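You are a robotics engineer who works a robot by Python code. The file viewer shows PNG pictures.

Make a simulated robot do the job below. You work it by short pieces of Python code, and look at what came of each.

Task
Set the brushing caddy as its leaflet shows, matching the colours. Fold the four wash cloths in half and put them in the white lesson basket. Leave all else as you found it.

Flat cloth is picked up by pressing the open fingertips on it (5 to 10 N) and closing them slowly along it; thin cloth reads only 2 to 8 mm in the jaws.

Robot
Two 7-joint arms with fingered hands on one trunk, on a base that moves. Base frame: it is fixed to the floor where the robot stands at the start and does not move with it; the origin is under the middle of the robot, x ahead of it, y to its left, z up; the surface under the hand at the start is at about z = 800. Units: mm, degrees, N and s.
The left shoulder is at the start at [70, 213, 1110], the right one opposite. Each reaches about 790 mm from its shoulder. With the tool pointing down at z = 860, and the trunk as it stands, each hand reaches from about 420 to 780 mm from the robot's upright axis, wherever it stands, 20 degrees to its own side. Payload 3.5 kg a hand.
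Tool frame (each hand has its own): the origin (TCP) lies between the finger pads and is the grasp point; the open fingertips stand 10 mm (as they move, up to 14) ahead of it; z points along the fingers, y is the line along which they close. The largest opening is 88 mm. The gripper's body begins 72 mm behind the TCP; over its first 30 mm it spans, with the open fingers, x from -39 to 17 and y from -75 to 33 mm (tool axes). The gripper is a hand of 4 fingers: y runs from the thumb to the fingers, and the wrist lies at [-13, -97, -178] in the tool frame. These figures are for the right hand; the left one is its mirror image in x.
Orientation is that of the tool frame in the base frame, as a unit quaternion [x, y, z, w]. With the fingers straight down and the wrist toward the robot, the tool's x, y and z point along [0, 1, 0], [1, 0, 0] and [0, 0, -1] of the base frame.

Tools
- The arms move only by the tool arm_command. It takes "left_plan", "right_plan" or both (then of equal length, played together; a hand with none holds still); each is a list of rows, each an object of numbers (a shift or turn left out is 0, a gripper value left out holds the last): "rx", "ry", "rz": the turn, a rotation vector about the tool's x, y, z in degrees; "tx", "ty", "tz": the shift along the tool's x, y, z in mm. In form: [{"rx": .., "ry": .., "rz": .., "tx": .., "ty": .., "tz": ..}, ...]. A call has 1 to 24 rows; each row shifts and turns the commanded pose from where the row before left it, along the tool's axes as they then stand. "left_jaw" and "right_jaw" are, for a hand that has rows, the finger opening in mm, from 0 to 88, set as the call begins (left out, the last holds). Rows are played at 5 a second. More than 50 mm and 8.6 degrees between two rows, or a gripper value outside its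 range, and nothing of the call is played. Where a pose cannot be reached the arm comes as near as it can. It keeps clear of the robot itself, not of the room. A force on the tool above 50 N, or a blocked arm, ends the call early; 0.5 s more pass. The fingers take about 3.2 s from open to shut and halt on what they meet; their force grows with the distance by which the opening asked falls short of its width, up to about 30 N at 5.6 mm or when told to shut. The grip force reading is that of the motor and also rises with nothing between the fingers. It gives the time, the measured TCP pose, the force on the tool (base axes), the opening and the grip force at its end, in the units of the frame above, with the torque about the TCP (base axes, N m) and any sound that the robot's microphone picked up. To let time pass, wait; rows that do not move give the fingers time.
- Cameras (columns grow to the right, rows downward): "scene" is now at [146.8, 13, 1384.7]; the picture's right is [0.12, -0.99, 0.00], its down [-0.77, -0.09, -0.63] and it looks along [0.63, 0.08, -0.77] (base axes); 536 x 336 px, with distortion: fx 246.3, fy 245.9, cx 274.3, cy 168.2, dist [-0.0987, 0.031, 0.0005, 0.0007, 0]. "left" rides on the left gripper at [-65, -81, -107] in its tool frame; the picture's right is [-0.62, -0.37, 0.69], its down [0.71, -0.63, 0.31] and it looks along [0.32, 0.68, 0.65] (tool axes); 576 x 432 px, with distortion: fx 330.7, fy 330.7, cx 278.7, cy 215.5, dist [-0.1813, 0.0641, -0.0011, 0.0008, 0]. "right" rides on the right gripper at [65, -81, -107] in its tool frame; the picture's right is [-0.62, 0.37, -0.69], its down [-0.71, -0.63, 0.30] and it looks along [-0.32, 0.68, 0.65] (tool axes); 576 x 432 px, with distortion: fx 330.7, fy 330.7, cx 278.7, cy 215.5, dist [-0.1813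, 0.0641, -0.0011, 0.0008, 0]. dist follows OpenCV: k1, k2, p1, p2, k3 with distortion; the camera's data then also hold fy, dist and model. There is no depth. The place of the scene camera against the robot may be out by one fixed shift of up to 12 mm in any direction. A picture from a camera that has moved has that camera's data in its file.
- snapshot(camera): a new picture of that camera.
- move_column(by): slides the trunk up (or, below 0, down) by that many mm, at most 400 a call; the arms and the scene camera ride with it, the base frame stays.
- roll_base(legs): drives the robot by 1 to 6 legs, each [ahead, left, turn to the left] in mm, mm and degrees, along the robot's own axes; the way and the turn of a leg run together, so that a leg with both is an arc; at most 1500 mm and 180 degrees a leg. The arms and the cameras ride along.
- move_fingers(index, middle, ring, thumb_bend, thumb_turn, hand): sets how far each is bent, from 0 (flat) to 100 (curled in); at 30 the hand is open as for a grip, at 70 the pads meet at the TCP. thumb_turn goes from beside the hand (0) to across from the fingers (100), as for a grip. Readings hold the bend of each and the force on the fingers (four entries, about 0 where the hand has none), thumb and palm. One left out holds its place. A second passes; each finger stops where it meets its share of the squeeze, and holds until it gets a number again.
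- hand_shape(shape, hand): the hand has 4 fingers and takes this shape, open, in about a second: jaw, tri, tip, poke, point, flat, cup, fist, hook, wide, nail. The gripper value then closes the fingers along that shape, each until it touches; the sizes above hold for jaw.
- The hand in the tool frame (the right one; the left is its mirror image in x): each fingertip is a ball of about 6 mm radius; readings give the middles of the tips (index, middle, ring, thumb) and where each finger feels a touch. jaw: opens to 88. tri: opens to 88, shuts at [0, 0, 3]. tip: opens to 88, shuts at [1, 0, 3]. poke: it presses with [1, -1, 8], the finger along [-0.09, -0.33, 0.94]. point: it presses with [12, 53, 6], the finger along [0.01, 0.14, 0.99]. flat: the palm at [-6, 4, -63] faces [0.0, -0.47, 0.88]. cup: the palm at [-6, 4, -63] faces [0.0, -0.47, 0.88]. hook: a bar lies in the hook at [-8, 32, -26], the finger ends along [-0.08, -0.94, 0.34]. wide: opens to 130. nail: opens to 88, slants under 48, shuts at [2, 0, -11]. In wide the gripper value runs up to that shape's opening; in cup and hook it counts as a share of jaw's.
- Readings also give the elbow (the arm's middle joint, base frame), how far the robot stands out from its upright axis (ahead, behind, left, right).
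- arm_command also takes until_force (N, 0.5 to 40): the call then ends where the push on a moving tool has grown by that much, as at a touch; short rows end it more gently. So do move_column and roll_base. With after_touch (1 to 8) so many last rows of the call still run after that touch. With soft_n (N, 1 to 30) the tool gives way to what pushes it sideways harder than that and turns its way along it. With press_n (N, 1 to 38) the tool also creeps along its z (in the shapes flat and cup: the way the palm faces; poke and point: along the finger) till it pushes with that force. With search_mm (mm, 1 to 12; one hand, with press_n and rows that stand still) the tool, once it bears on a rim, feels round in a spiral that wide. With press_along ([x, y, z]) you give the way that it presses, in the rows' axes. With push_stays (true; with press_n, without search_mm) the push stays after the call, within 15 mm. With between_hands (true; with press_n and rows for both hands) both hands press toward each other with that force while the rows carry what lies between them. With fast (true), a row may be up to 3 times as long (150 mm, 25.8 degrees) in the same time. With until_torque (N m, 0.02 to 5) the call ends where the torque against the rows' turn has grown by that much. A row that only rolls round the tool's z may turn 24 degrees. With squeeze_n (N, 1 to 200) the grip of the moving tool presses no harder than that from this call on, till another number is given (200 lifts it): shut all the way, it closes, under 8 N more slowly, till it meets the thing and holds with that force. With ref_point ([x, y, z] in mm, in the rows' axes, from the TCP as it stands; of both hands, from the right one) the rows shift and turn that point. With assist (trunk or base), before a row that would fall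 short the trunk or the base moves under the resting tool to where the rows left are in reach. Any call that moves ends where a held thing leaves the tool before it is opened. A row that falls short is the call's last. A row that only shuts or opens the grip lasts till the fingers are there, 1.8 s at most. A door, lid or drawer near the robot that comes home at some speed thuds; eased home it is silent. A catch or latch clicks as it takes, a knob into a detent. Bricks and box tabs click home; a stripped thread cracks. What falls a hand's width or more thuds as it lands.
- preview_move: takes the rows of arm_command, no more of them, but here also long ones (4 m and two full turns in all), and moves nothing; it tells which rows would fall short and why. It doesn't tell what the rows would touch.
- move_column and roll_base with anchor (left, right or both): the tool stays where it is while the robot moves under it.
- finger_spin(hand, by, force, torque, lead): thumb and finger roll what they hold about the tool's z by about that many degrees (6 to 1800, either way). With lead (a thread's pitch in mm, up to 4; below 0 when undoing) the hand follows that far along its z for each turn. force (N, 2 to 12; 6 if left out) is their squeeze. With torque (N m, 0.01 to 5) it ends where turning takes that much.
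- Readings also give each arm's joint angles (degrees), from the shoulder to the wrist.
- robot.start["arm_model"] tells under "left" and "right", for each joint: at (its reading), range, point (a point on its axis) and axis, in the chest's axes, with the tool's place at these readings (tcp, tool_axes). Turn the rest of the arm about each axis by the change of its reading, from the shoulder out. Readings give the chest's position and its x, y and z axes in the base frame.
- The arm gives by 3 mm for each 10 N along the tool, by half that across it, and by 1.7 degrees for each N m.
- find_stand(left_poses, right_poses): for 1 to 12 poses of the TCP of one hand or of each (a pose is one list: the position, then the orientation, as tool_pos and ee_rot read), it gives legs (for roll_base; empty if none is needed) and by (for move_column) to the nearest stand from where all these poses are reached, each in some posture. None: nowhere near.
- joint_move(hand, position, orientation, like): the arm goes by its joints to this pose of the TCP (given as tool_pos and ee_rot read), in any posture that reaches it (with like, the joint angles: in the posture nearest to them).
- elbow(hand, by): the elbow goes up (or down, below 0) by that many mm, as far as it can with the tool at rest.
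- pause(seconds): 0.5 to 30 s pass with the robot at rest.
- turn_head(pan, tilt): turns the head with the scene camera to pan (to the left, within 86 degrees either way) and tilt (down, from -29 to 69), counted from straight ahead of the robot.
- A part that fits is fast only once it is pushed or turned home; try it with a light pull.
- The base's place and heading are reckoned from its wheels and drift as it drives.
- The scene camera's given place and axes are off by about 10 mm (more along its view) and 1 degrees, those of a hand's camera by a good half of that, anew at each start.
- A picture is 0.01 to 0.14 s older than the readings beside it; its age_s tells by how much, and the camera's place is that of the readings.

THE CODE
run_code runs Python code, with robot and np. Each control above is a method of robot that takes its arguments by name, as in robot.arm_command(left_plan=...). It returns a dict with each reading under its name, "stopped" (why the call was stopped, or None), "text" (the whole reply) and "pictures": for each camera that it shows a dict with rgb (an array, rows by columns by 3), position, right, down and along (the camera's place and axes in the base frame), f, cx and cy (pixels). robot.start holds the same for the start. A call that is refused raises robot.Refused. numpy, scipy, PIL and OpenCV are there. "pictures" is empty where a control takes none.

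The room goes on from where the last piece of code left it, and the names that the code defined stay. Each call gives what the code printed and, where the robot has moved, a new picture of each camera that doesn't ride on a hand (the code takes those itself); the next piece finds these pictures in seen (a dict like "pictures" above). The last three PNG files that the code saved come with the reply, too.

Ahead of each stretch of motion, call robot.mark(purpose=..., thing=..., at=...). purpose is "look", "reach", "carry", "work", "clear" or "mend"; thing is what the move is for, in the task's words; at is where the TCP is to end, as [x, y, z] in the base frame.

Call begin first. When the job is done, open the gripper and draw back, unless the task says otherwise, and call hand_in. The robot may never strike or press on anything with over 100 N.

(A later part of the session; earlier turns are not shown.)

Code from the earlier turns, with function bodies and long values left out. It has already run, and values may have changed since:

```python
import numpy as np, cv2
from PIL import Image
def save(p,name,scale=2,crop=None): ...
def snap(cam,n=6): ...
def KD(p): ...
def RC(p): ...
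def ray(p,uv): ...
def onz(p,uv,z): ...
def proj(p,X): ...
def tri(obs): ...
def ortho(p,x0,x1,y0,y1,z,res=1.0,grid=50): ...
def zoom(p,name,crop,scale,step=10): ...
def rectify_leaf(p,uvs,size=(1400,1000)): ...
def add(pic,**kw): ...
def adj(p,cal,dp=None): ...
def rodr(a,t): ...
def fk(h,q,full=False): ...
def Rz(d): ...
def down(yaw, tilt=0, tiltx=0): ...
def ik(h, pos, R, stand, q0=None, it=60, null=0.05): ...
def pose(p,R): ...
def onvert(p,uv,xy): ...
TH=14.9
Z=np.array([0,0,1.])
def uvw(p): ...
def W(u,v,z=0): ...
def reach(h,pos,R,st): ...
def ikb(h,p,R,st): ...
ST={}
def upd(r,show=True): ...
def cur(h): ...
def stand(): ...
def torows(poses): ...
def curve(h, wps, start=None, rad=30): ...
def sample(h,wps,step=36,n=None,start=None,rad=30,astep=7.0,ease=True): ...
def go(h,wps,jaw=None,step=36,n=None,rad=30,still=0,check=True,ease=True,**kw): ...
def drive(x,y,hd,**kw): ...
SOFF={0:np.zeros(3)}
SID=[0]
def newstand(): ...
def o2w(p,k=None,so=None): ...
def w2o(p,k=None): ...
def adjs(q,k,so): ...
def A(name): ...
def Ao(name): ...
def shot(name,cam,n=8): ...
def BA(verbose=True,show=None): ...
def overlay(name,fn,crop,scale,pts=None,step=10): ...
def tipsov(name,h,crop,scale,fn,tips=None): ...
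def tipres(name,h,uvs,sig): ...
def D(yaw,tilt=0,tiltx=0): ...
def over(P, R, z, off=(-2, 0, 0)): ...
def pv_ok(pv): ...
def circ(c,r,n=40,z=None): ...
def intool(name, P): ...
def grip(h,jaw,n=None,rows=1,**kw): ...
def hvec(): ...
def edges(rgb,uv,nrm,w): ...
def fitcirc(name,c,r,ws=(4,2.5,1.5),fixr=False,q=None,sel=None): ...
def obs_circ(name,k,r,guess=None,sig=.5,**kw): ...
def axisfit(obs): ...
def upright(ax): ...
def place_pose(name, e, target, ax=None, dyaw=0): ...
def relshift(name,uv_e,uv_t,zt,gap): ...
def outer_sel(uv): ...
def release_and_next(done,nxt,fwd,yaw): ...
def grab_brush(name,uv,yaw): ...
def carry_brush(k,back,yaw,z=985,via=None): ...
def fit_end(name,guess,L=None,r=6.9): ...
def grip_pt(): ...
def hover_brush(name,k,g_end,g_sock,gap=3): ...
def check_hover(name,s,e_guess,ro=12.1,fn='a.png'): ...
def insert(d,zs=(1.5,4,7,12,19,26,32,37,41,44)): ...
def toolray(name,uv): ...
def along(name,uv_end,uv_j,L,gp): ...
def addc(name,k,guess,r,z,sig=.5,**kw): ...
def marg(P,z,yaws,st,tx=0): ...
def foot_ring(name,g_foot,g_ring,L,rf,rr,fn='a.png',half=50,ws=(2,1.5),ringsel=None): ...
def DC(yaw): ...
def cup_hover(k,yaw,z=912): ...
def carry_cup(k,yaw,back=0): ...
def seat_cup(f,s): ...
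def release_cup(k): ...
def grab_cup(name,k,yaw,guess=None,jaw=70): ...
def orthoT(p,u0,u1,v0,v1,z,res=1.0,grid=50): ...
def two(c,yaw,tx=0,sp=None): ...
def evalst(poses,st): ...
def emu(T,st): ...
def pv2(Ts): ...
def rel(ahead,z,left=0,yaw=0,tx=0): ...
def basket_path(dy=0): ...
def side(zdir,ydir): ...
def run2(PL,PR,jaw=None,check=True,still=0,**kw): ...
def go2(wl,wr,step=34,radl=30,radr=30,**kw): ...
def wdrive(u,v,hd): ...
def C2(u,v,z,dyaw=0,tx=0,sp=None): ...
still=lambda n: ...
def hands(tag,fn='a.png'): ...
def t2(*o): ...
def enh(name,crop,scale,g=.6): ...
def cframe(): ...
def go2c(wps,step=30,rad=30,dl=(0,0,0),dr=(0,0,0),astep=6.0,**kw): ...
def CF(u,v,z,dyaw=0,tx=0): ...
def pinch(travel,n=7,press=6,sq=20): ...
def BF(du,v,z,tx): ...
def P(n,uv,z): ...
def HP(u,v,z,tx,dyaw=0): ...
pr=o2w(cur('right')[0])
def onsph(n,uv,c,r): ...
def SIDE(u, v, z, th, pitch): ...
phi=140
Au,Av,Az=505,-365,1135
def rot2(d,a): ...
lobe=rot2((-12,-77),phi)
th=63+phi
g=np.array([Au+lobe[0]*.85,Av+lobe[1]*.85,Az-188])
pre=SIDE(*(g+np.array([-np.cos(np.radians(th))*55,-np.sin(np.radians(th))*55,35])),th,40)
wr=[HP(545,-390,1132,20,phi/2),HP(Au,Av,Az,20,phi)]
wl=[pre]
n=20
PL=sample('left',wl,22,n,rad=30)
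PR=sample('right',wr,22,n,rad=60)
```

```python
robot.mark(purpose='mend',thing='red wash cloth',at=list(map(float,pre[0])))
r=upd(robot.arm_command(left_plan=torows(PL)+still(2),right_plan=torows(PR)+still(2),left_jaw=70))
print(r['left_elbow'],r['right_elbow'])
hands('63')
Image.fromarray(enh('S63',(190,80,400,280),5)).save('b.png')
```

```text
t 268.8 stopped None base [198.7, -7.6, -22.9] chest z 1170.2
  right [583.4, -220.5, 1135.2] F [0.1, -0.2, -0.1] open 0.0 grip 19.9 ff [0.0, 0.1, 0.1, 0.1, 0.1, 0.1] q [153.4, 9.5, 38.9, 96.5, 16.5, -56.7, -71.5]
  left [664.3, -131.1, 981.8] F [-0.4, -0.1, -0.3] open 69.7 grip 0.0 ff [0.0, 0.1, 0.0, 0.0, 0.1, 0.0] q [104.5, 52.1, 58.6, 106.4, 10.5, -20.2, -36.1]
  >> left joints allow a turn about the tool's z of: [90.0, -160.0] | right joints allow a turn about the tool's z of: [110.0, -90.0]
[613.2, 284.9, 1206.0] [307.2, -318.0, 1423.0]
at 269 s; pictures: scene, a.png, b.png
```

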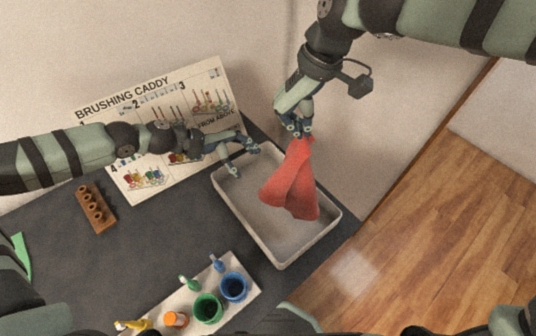

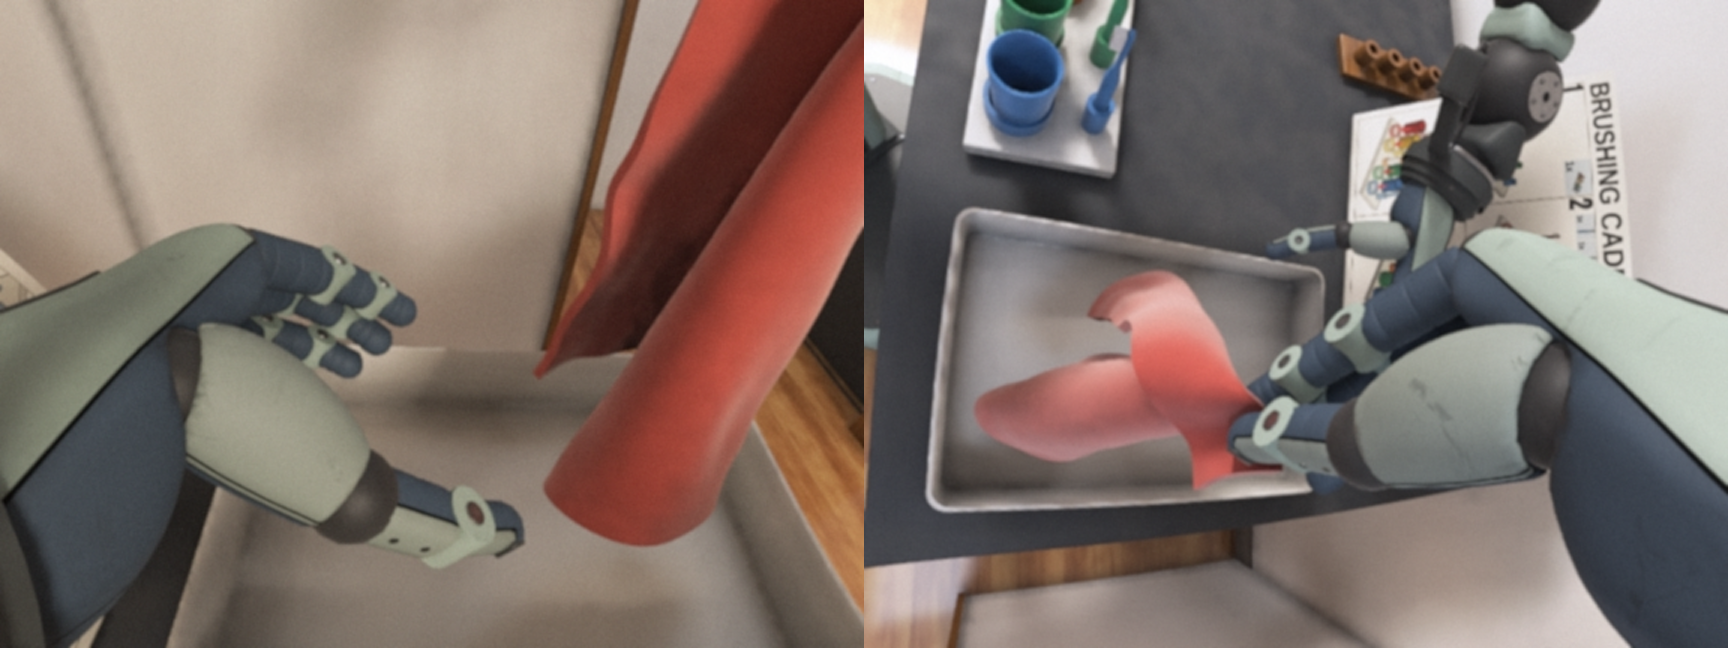

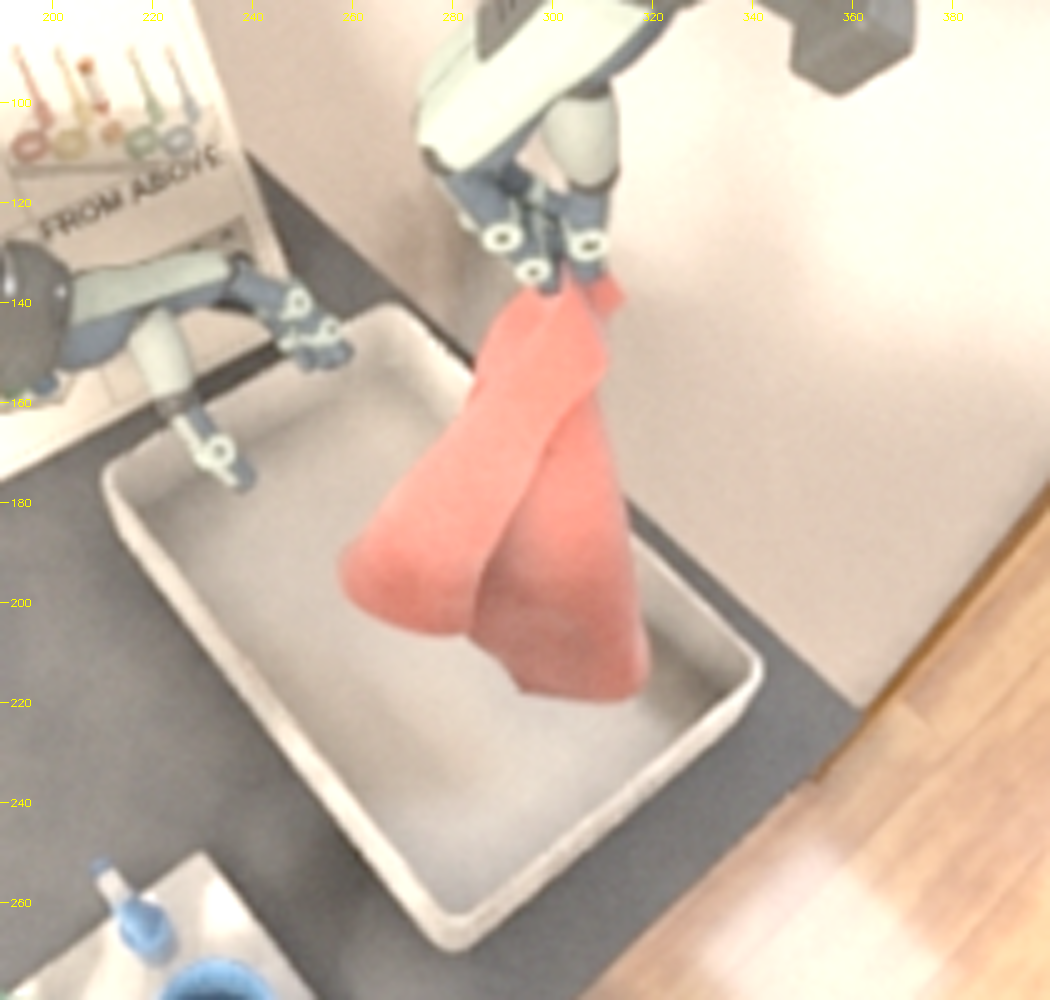

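```python
pr=o2w(cur('right')[0]);print(uvw(pr).round())
Image.fromarray(np.hstack([enh('S63',(245,120,335,230),8),cv2.resize(enh('R63',(60,165,290,340),4),(1157,880))])).save('a.png')
Image.fromarray(enh('L63',(300,0,576,400),2.6)).save('b.png')
for nm,n,uv,r in[('B','S63',(283,206),225),('lobe','S63',(257,195),235),('lobe b','S63',(268,204),230),('D','L63',(359,251),215),('lobe','L63',(364,326),235),('lobe2','L63',(425,363),230),('lobe3','L63',(476,335),225),('B?','R63',(150,211),225),('notch','R63',(178,217),200),('lobe','R63',(195,181),235)]:
    X=onsph(n,uv,pr,r);print(nm,n,(uvw(X)-uvw(pr)).round(),[ (k,proj(A(k),X[None])[0].round()) for k in('S63','L63','R63') if k!=n])
```

```text
[ 504. -365. 1135.]
B S63 [ -17.   42. -220.] [('L63', array([454., 309.])), ('R63', array([151., 219.]))]
lobe S63 [  45.   74. -218.] [('L63', array([375., 353.])), ('R63', array([211., 195.]))]
lobe b S63 [   9.   67. -220.] [('L63', array([428., 343.])), ('R63', array([178., 197.]))]
D L63 [  46.    1. -210.] [('S63', array([280., 178.])), ('R63', array([211., 262.]))]
lobe L63 [  47.   53. -224.] [('S63', array([263., 191.])), ('R63', array([210., 215.]))]
lobe2 L63 [  18.   82. -214.] [('S63', array([261., 204.])), ('R63', array([189., 183.]))]
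lobe3 L63 [ -21.   65. -214.] [('S63', array([277., 212.])), ('R63', array([150., 195.]))]
B? R63 [ -19.   49. -219.] [('S63', array([281., 208.])), ('L63', array([461., 317.]))]
notch R63 [   4.   44. -195.] [('S63', array([277., 195.])), ('L63', array([440., 289.]))]
lobe R63 [  25.   86. -217.] [('S63', array([258., 203.])), ('L63', array([413., 372.]))]
at 269 s; pictures: a.png, b.png
```

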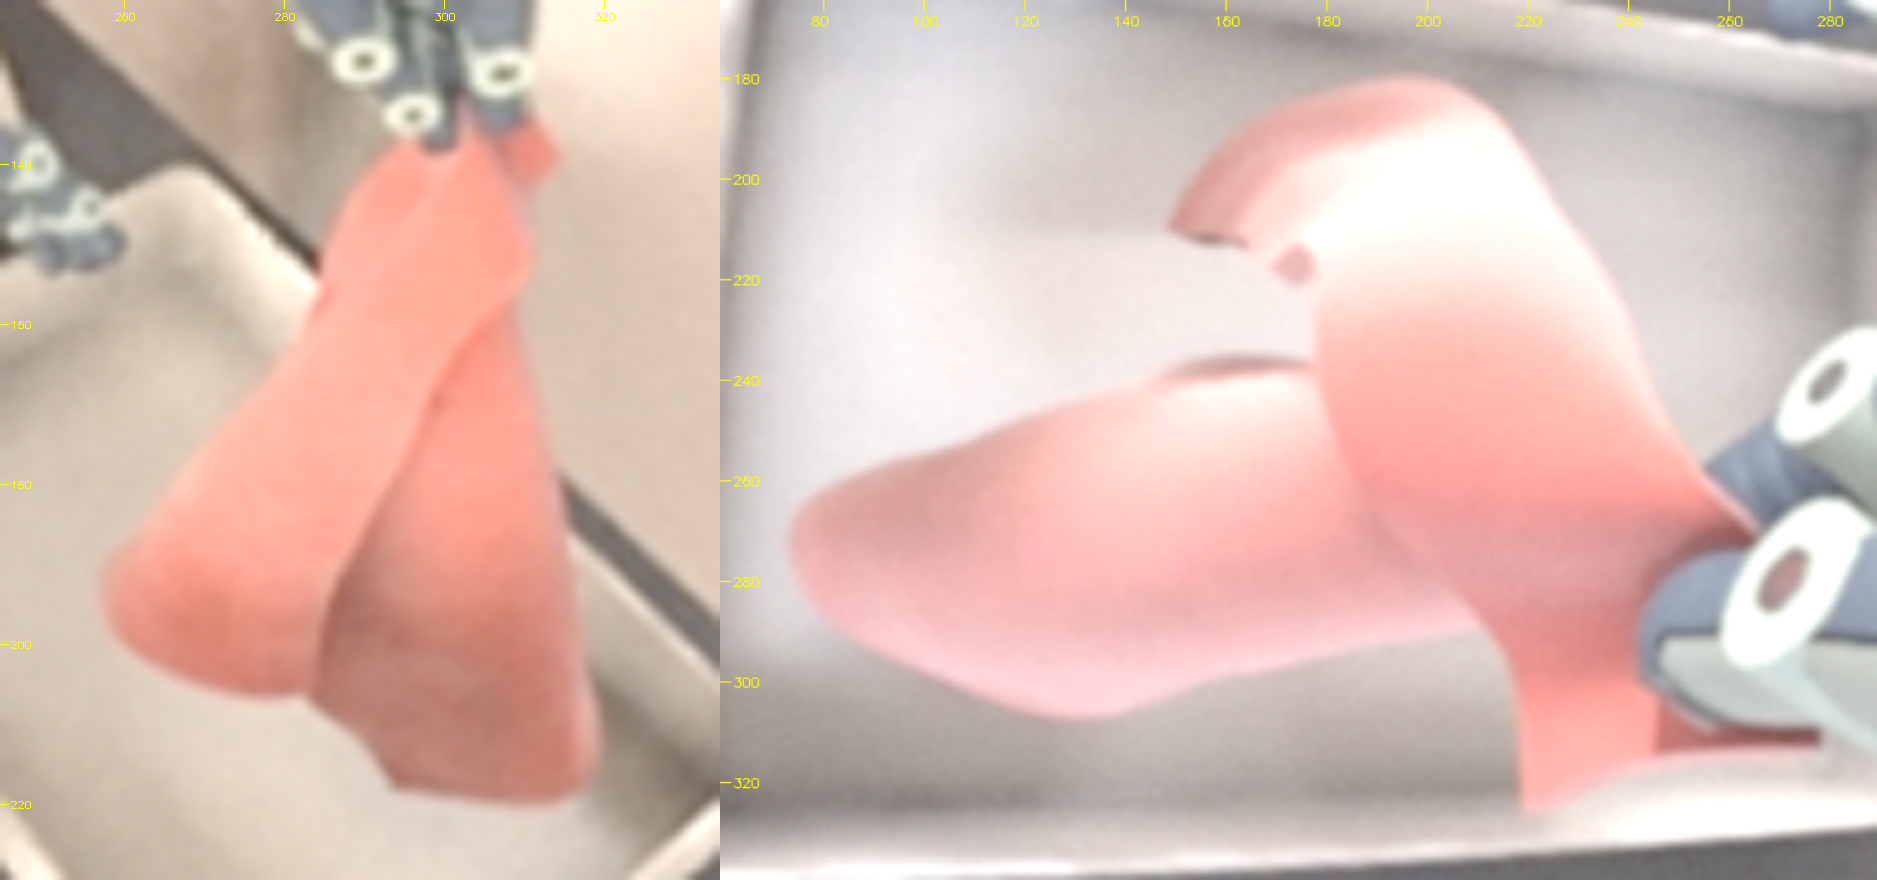

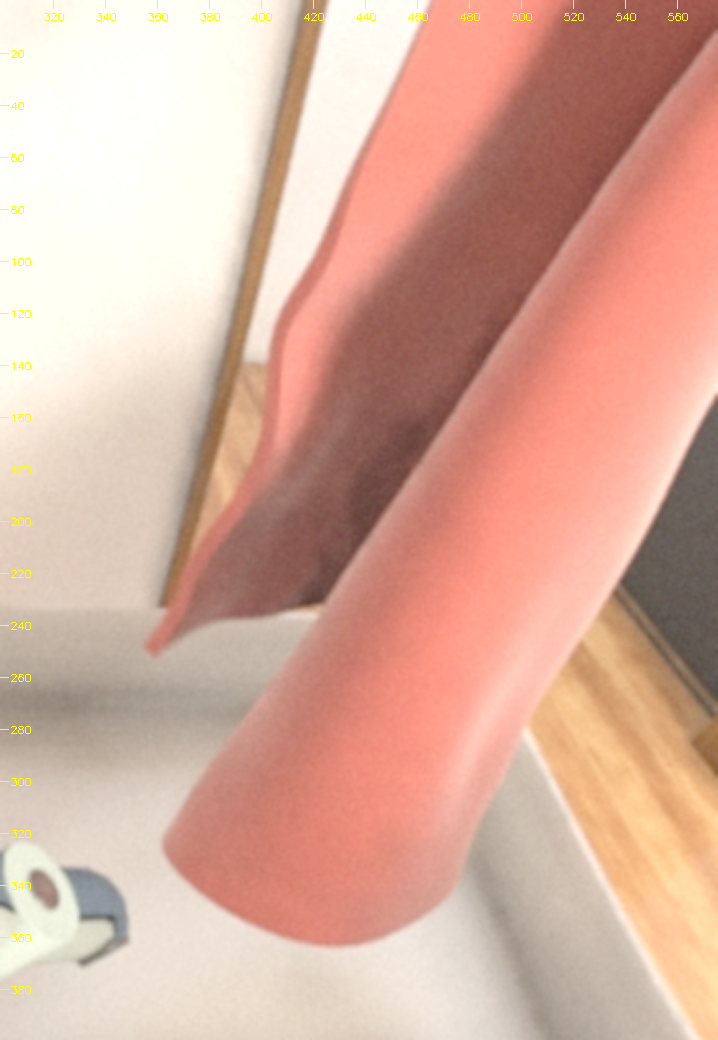

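```python
phi2=78
cen=np.r_[np.array([504,-365])+rot2((15*.85,55*.85),phi2-140),1135-186];print(cen)
th=-140;pit=25
Rg=SIDE(0,0,0,th,pit)[1]
pre=(w2o(W(*cen))-Rg[:,2]*62,Rg)
n=10
PL=sample('left',[pre],22,n,rad=30);PR=sample('right',[HP(Au,Av,Az,20,phi2)],22,n,rad=60)
robot.mark(purpose='mend',thing='red wash cloth',at=list(map(float,pre[0])))
pv=robot.preview_move(left_plan=torows(PL),right_plan=torows(PR));print(pv['text'].split('\n')[0]);assert pv_ok(pv)
r=upd(robot.arm_command(left_plan=torows(PL)+still(3),right_plan=torows(PR)+still(3),left_jaw=84))
hands('64')
Image.fromarray(enh('S64',(190,80,400,280),5)).save('b.png')
```

```text
[ 551.26356239 -354.30978625  949.        ]
every row is in reach
t 271.8 stopped None base [198.7, -7.6, -22.9] chest z 1169.9
  right [584.7, -220.5, 1135.1] F [0.4, -0.1, -0.1] open 0.0 grip 20.1 ff [0.0, 0.0, 0.0, 0.0, 0.1, 0.0] q [156.0, 9.9, 46.0, 102.5, 37.9, -41.3, -19.7]
  left [658.3, -151.2, 975.4] F [-0.4, 0.1, -0.1] open 78.7 grip 0.0 ff [0.1, 0.1, 0.0, 0.0, 0.0, 0.1] q [92.6, 56.0, 61.0, 113.7, -4.6, -3.3, -26.5]
  >> left joints allow a turn about the tool's z of: [110.0, -260.0] | right joints allow a turn about the tool's z of: [50.0, -80.0]
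at 272 s; pictures: scene, a.png, b.png
```

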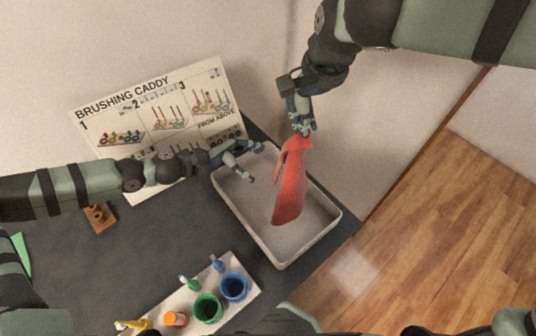

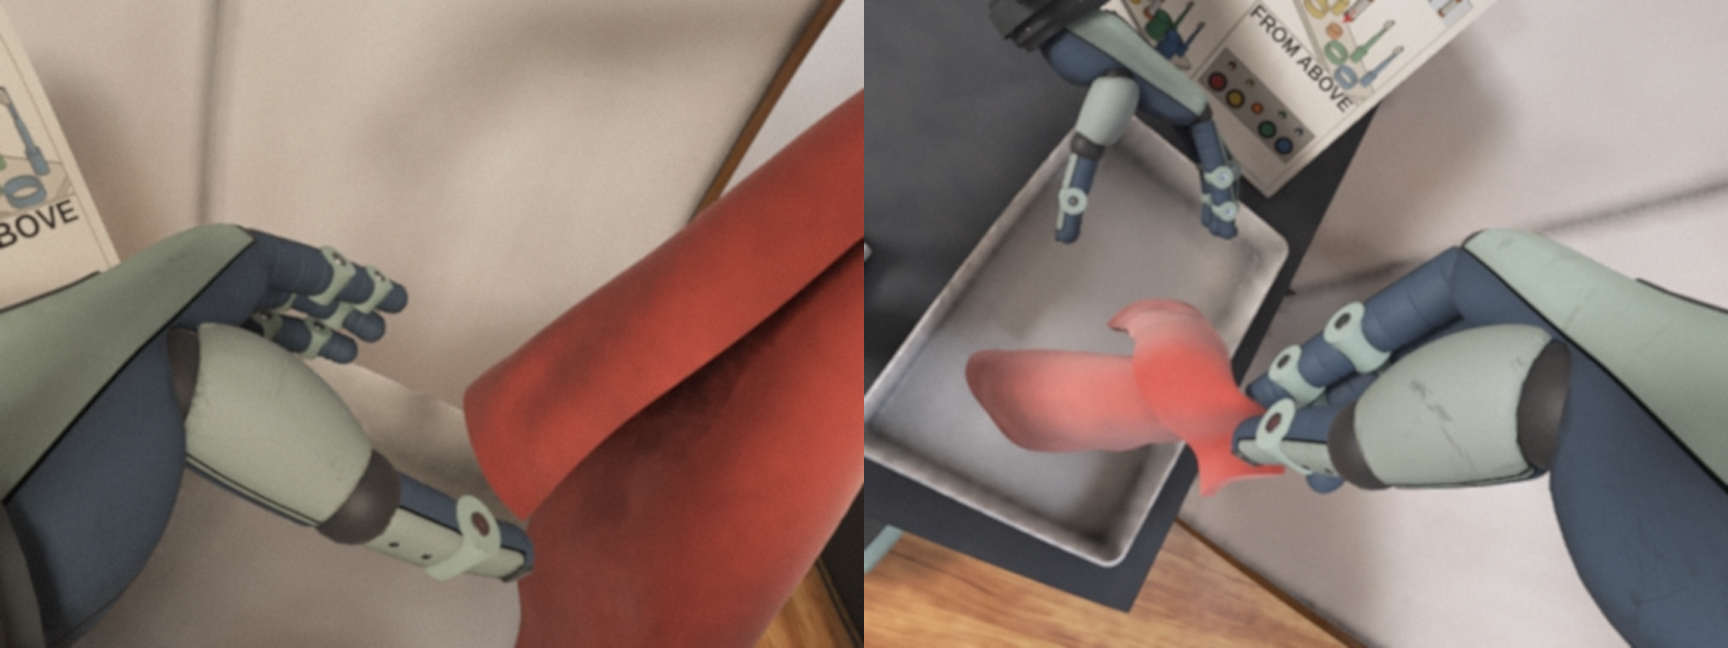

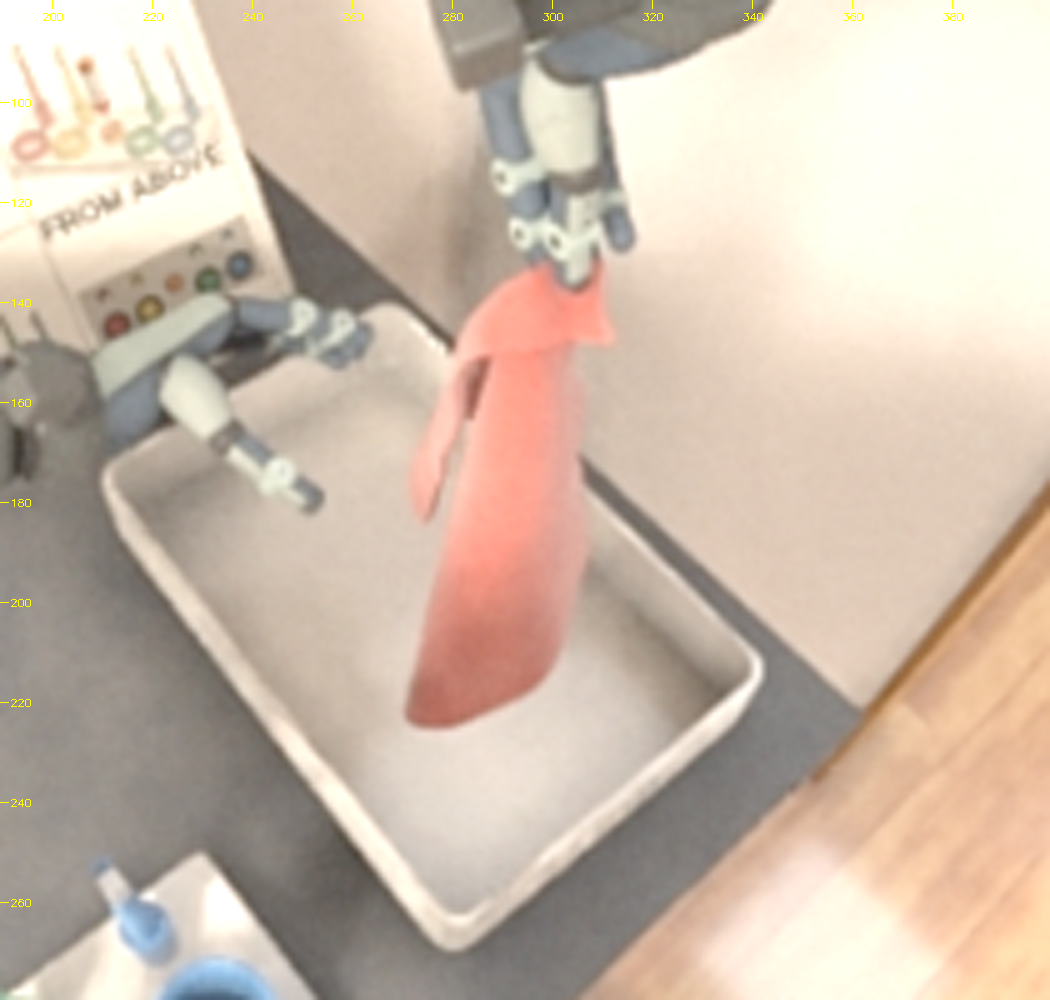

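```python
pl,Rl=cur('left');plw=o2w(pl);Rlw=Rz(SOFF[SID[0]][2])@Rl
tf=lambda X:(Rlw.T@(X-plw)).round()
B=t2(('L64',(350,345)),('S64',(275,184)),('R64',(164,215)));print('B',tf(B),np.linalg.norm(B-pr).round())
# check with left fingertips
print('thumb',tf(t2(('S64',(251,179)),('R64',(135,156)))),ST['left_fingertips'])
for nm,n,uv,r in[('bot','L64',(330,320),225),('bot','L64',(314,290),228),('bot','L64',(310,260),232),('R','R64',(180,203),225),('R','R64',(200,200),228),('R','R64',(222,207),232),('R','R64',(235,222),232),('S','S64',(271,174),230)]:
    X=onsph(n,uv,pr,r);print(nm,n,tf(X),[ (k,proj(A(k),X[None])[0].round()) for k in('S64','L64','R64') if k!=n])
Image.fromarray(np.hstack([enh('S64',(240,120,320,230),8),cv2.resize(enh('R64',(110,130,290,300),5),(932,880))])).save('a.png')
Image.fromarray(enh('L64',(240,60,576,420),2.8)).save('b.png')
print('A in tool',tf(pr))
```

```text
[ 542. -341.  922.] [3.6 2.6 1.2]
B [ 25. -16.  72.] 218.0
[ 561. -287.  979.] [1.1 1.1]
thumb [ -6. -45.   4.] [[-5.7, 47.5, 3.3], [9.2, 47.5, 3.5], [23.4, 47.9, -0.4], [0.2, -48.2, 0.5]]
bot L64 [31.  3. 74.] [('S64', array([276., 180.])), ('R64', array([179., 213.]))]
bot L64 [30. 27. 73.] [('S64', array([277., 172.])), ('R64', array([201., 210.]))]
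bot L64 [25. 53. 81.] [('S64', array([282., 165.])), ('R64', array([225., 216.]))]
R R64 [33.  4. 64.] [('S64', array([272., 178.])), ('L64', array([317., 318.]))]
R R64 [32. 26. 62.] [('S64', array([273., 171.])), ('L64', array([302., 291.]))]
R R64 [28. 50. 71.] [('S64', array([279., 165.])), ('L64', array([300., 263.]))]
R R64 [19. 63. 87.] [('S64', array([286., 162.])), ('L64', array([315., 248.]))]
S S64 [36. 18. 60.] [('L64', array([300., 304.])), ('R64', array([191., 197.]))]
A in tool [-187.  -23.   23.]
at 272 s; pictures: a.png, b.png
```

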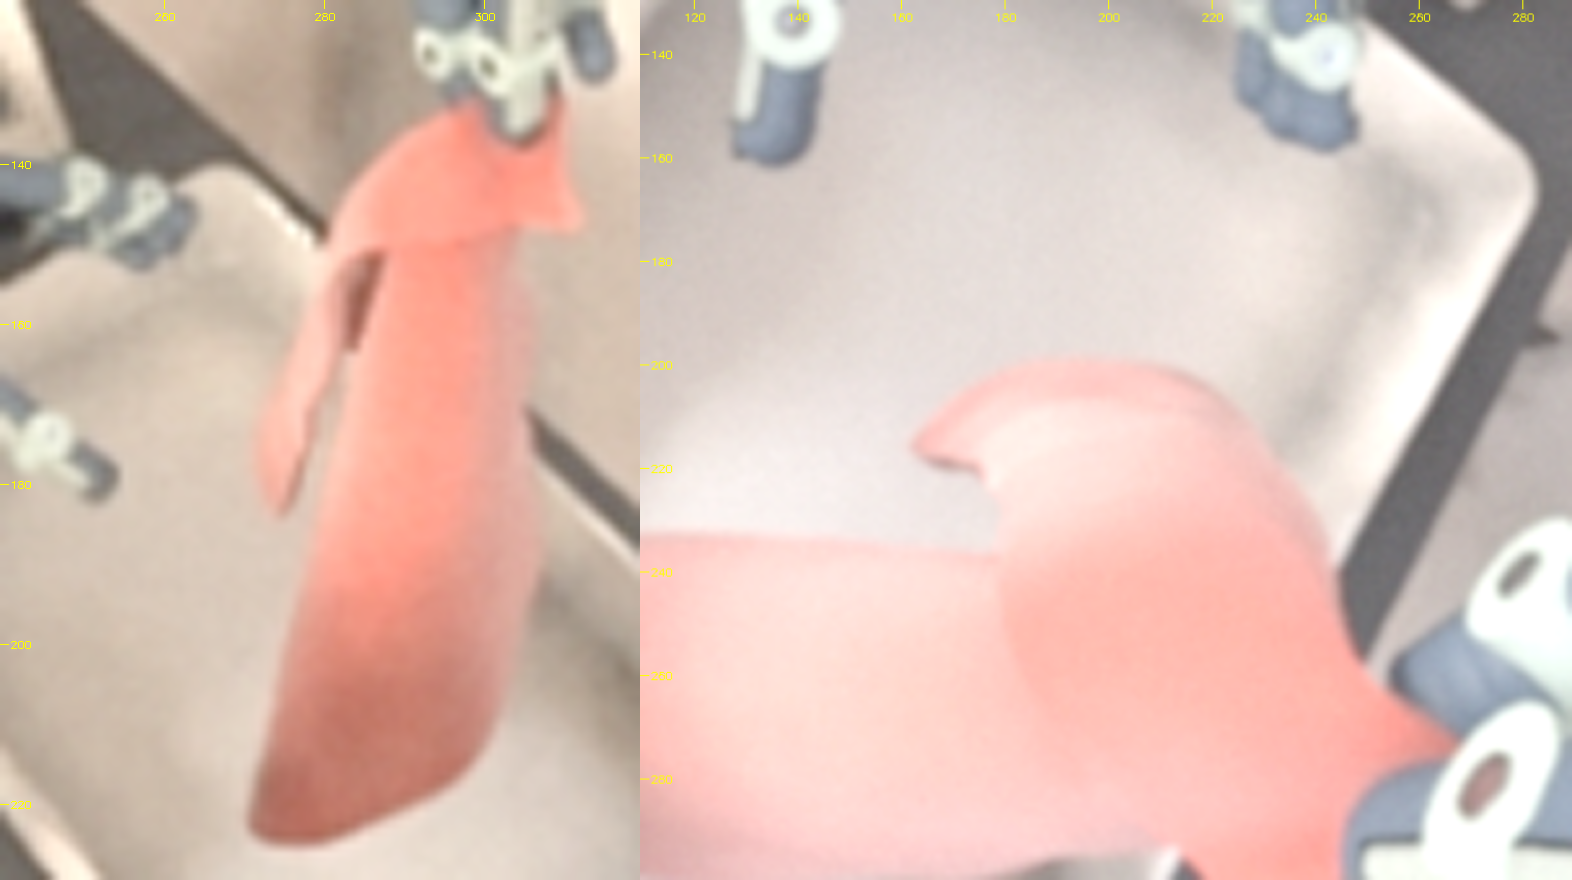

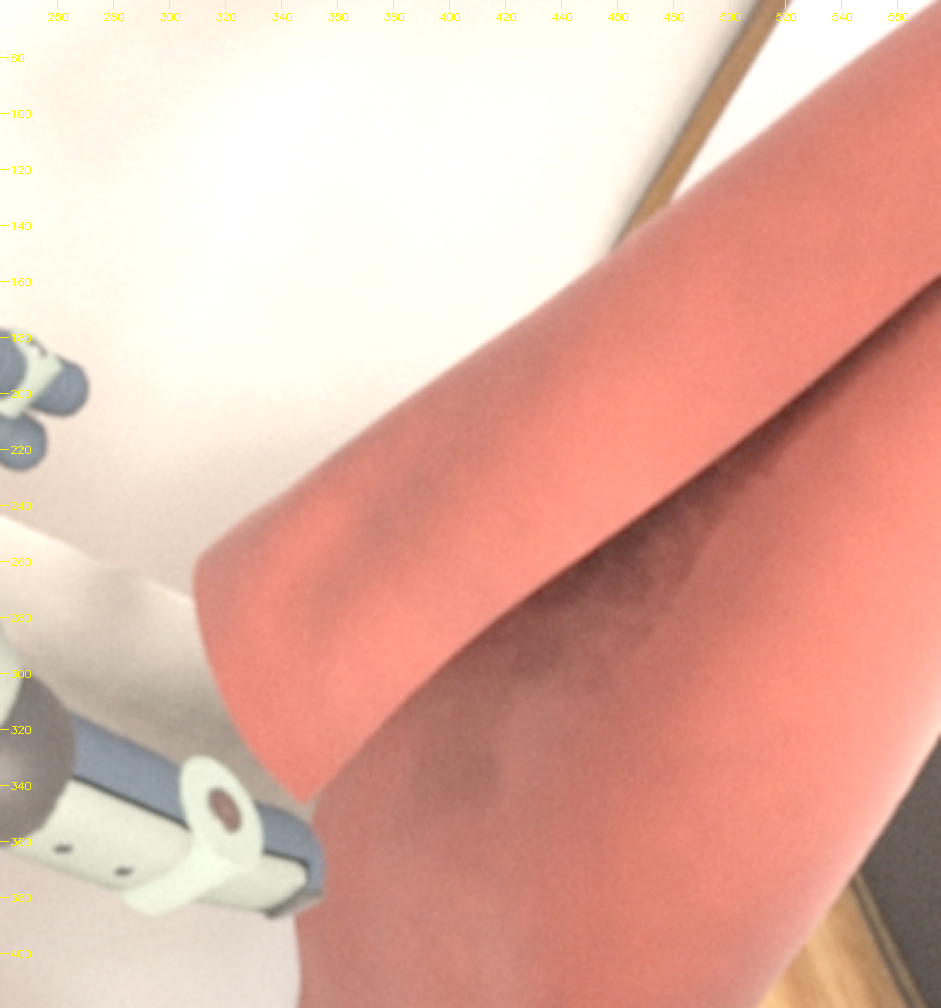

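```python
def curve3(n1,pts1,n2,pts2):
    P2=np.array(pts2,float);t=np.linspace(0,len(P2)-1,200);C=np.c_[np.interp(t,range(len(P2)),P2[:,0]),np.interp(t,range(len(P2)),P2[:,1])]
    out=[]
    for uv in pts1:
        best=min((tri([(A(n1),uv),(A(n2),tuple(c))]) for c in C),key=lambda o:np.sum(o[1]));out.append(best[0])
    return np.array(out)
E=curve3('L64',[(348,346),(380,314),(420,278),(470,244),(520,205)],'S64',[(274.5,185),(277,178),(279,170),(281,163),(282,155),(285,151)])
for X in E: print(uvw(X).round(),tf(X),(uvw(X)-uvw(pr)).round(),np.linalg.norm(X-pr).round())
phi3=30
def afterrot(X,dphi,A1): d=uvw(X)-uvw(pr);return np.r_[rot2(d,dphi),d[2]]+A1
A1=np.array([500,-355,1135.])
e=plw+Rlw@np.array([-2,-13,68.]);m=plw+Rlw@np.array([0,9,62.])
e2,m2=afterrot(e,phi3-phi2,A1),afterrot(m,phi3-phi2,A1);print(e2,m2)
th=-116;Rg=SIDE(0,0,0,th,20)[1]
pre=(w2o(W(*m2))-Rg[:,2]*58,Rg);print(uvw(o2w(pre[0])))
n=9
PL=sample('left',[pre],22,n,rad=30);PR=sample('right',[HP(*A1,20,phi3)],22,n,rad=60)
pv=robot.preview_move(left_plan=torows(PL)+[{'tz':30},{'tz':28}],right_plan=torows(PR)+still(2));print(pv['text'].split('\n')[0])
```

```text
[ 542. -340.  921.] [ 27. -17.  73.] [  38.   26. -215.] 219.0
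[ 537. -341.  952.] [ -4. -19.  63.] [  33.   24. -183.] 188.0
[ 532. -341.  985.] [-35. -23.  53.] [  28.   24. -150.] 155.0
[ 525. -337. 1015.] [-63. -30.  43.] [  21.   28. -121.] 126.0
[ 520. -335. 1040.] [-87. -36.  35.] [ 15.  30. -95.] 101.0
[ 535.60910336 -368.89026584  948.30941591] [ 538.77849016 -391.55243789  948.92662368]
[ 562.6706698  -342.56621018  968.763792  ]
every row is in reach
at 275 s; pictures: scene
```

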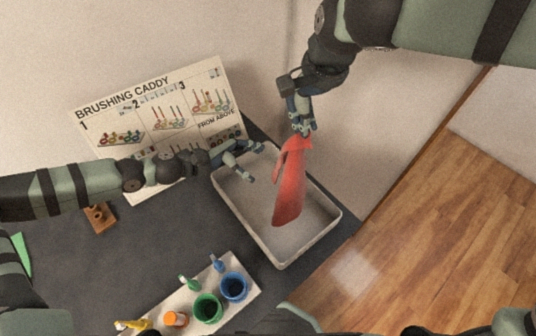

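```python
e=plw+Rlw@np.array([-2,-19,63.]);m=plw+Rlw@np.array([0,4,58.])
e2,m2=afterrot(e,phi3-phi2,A1),afterrot(m,phi3-phi2,A1);print(e2,m2)
pre=(w2o(W(*m2))-Rg[:,2]*55,Rg)
PL=sample('left',[pre],22,n,rad=30)
robot.mark(purpose='mend',thing='red wash cloth',at=list(map(float,pre[0])))
r=upd(robot.arm_command(left_plan=torows(PL)+still(3),right_plan=torows(PR)+still(3),left_jaw=46))
hands('65')
Image.fromarray(np.hstack([enh('S65',(240,120,330,230),8),cv2.resize(enh('R65',(60,130,290,320),5),(1065,880))])).save('b.png')
```

```text
[ 540.92675929 -363.58726262  950.45433833] [ 543.06036124 -387.11197178  950.64355141]
t 277.9 stopped None base [198.7, -7.6, -22.9] chest z 1171.5
  right [576.4, -211.8, 1135.0] F [0.4, -0.3, -0.5] open 0.0 grip 20.5 ff [0.0, 0.0, 0.0, 0.0, 0.0, 0.0] q [156.8, 4.2, 50.7, 102.8, 53.5, -42.9, 23.1]
  left [635.4, -181.3, 969.3] F [-0.5, 0.2, -0.1] open 45.9 grip 0.0 ff [0.1, 0.1, 0.1, 0.0, 0.1, 0.0] q [77.6, 50.2, 64.3, 127.0, -24.9, 36.5, -34.7]
  >> left joints allow a turn about the tool's z of: [210.0, -230.0] | right joints allow a turn about the tool's z of: [30.0, -140.0]
at 278 s; pictures: scene, a.png, b.png
```

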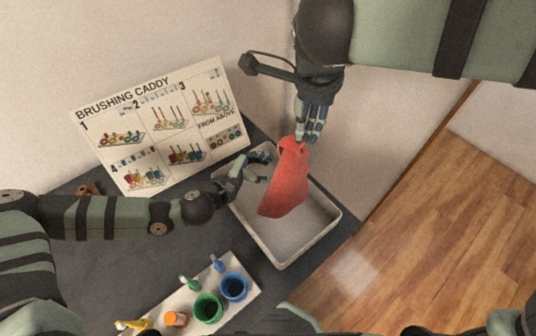

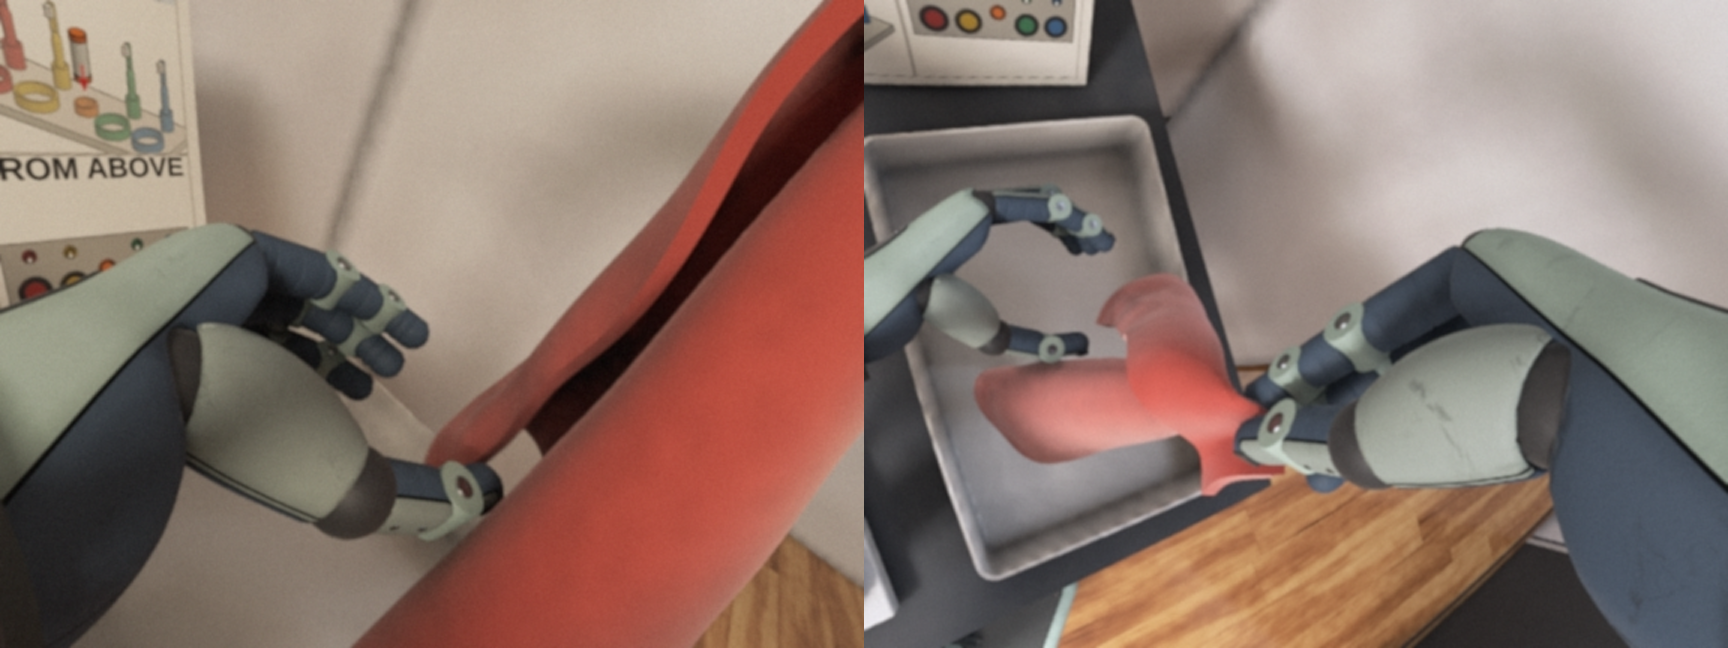

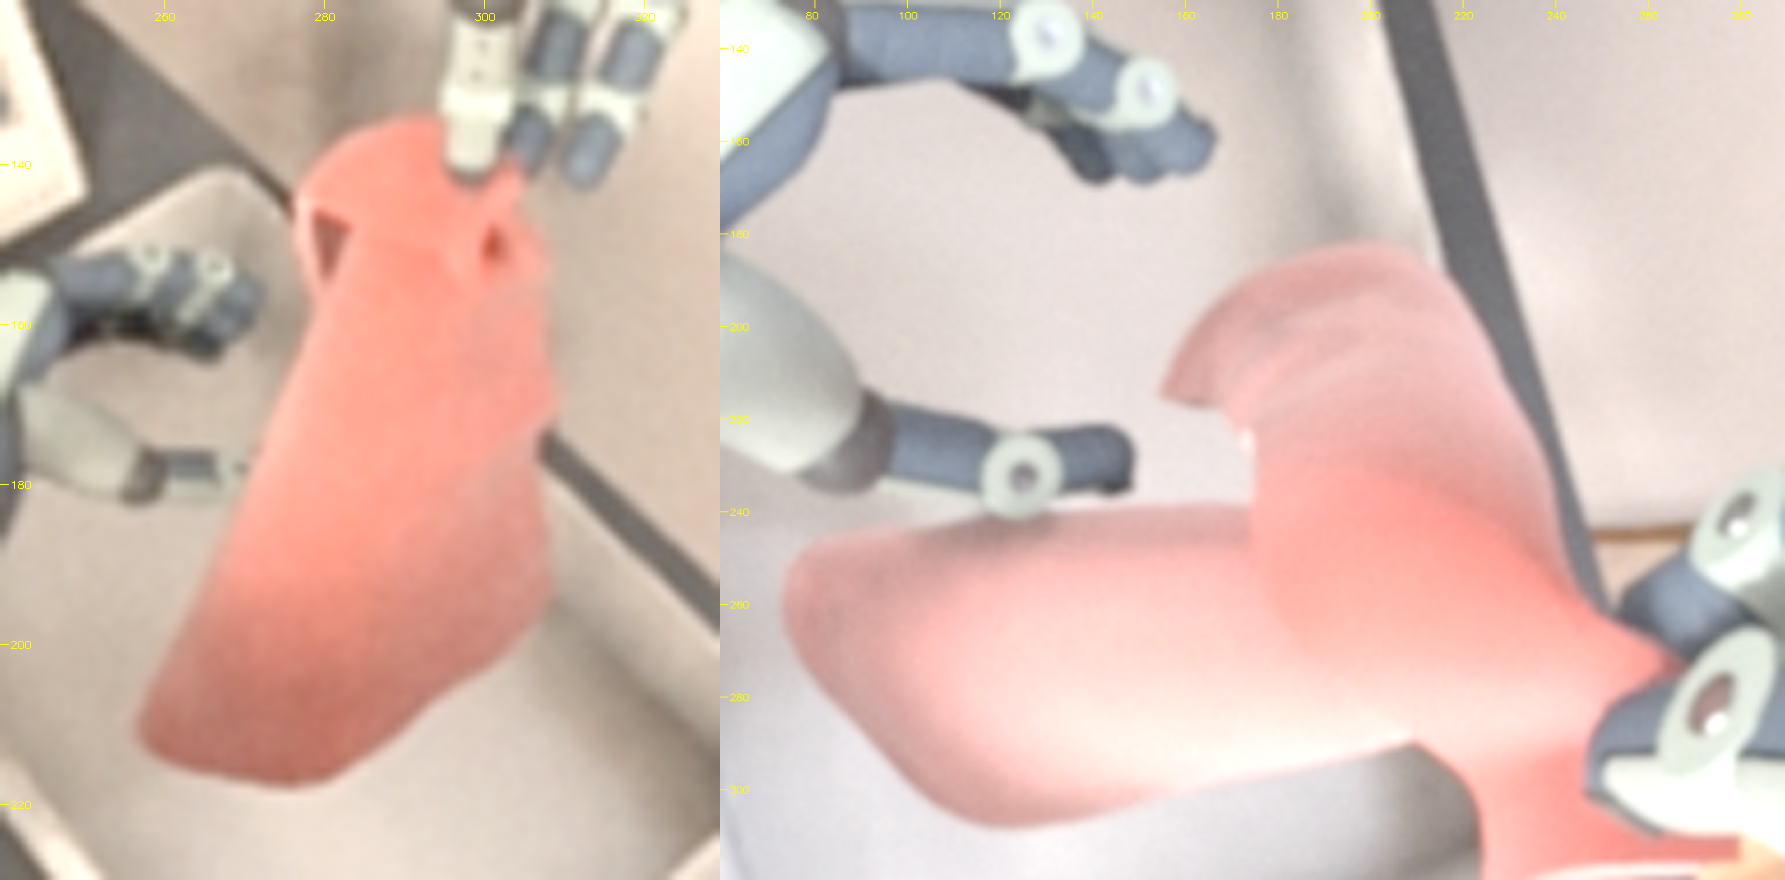

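```python
pl,Rl=cur('left');plw=o2w(pl);Rlw=Rz(SOFF[SID[0]][2])@Rl
for X in E:
    Y=W(*afterrot(X,phi3-phi2,A1));print(tf(Y),[proj(A(k),Y[None])[0].round() for k in('L65','R65')])
E2=curve3('L65',[(335,297),(360,268),(400,236),(450,182)],'R65',[(154,215),(160,217),(168,219),(174,226),(175,245),(180,262)])
for X in E2: print(tf(X))
print('thumb',tf(t2(('L65',(322,322)),('R65',(143,228)))),ST['left_fingertips'])
```

```text
[35. -7. 46.] [array([305., 335.]), array([163., 216.])]
[  6. -13.  35.] [array([333., 309.]), array([169., 218.])]
[-24. -17.  22.] [array([368., 272.]), array([174., 220.])]
[-50. -22.   6.] [array([403., 229.]), array([174., 222.])]
[-73. -26.  -6.] [array([445., 177.]), array([177., 225.])]
[ -5. -15.  22.]
[-25. -18.  13.]
[-47. -24.   6.]
[-73. -30.  -7.]
[ 537. -336.  966.] [0. 0.]
thumb [  0. -27.   8.] [[-4.8, 28.9, 3.0], [9.0, 28.6, 3.0], [22.2, 28.7, -0.6], [0.0, -30.4, 2.5]]
at 278 s; pictures: none, as the robot has not moved
```

```python
robot.mark(purpose='mend',thing='red wash cloth',at=list(map(float,pl+Rl@np.array([2,4,60.]))))
rows=[{'tz':10},{'tz':15},{'tz':16,'ty':1},{'tz':13,'ty':2,'tx':1},{'tz':6,'ty':1,'tx':1}]
r=upd(robot.arm_command(left_plan=rows),'left')
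hands('66')
```

```text
t 279.7 stopped None base [198.7, -7.6, -22.9] chest z 1171.5
  left [629.5, -237.4, 947.4] F [-0.4, 0.1, -0.3] open 45.9 grip 0.1 ff [0.0, 0.1, 0.0, 0.0, 0.1, 0.0] q [74.6, 37.6, 65.3, 118.0, -27.2, 40.5, -33.9]
  >> left joints allow a turn about the tool's z of: [220.0, -240.0]
at 280 s; pictures: scene, a.png
```

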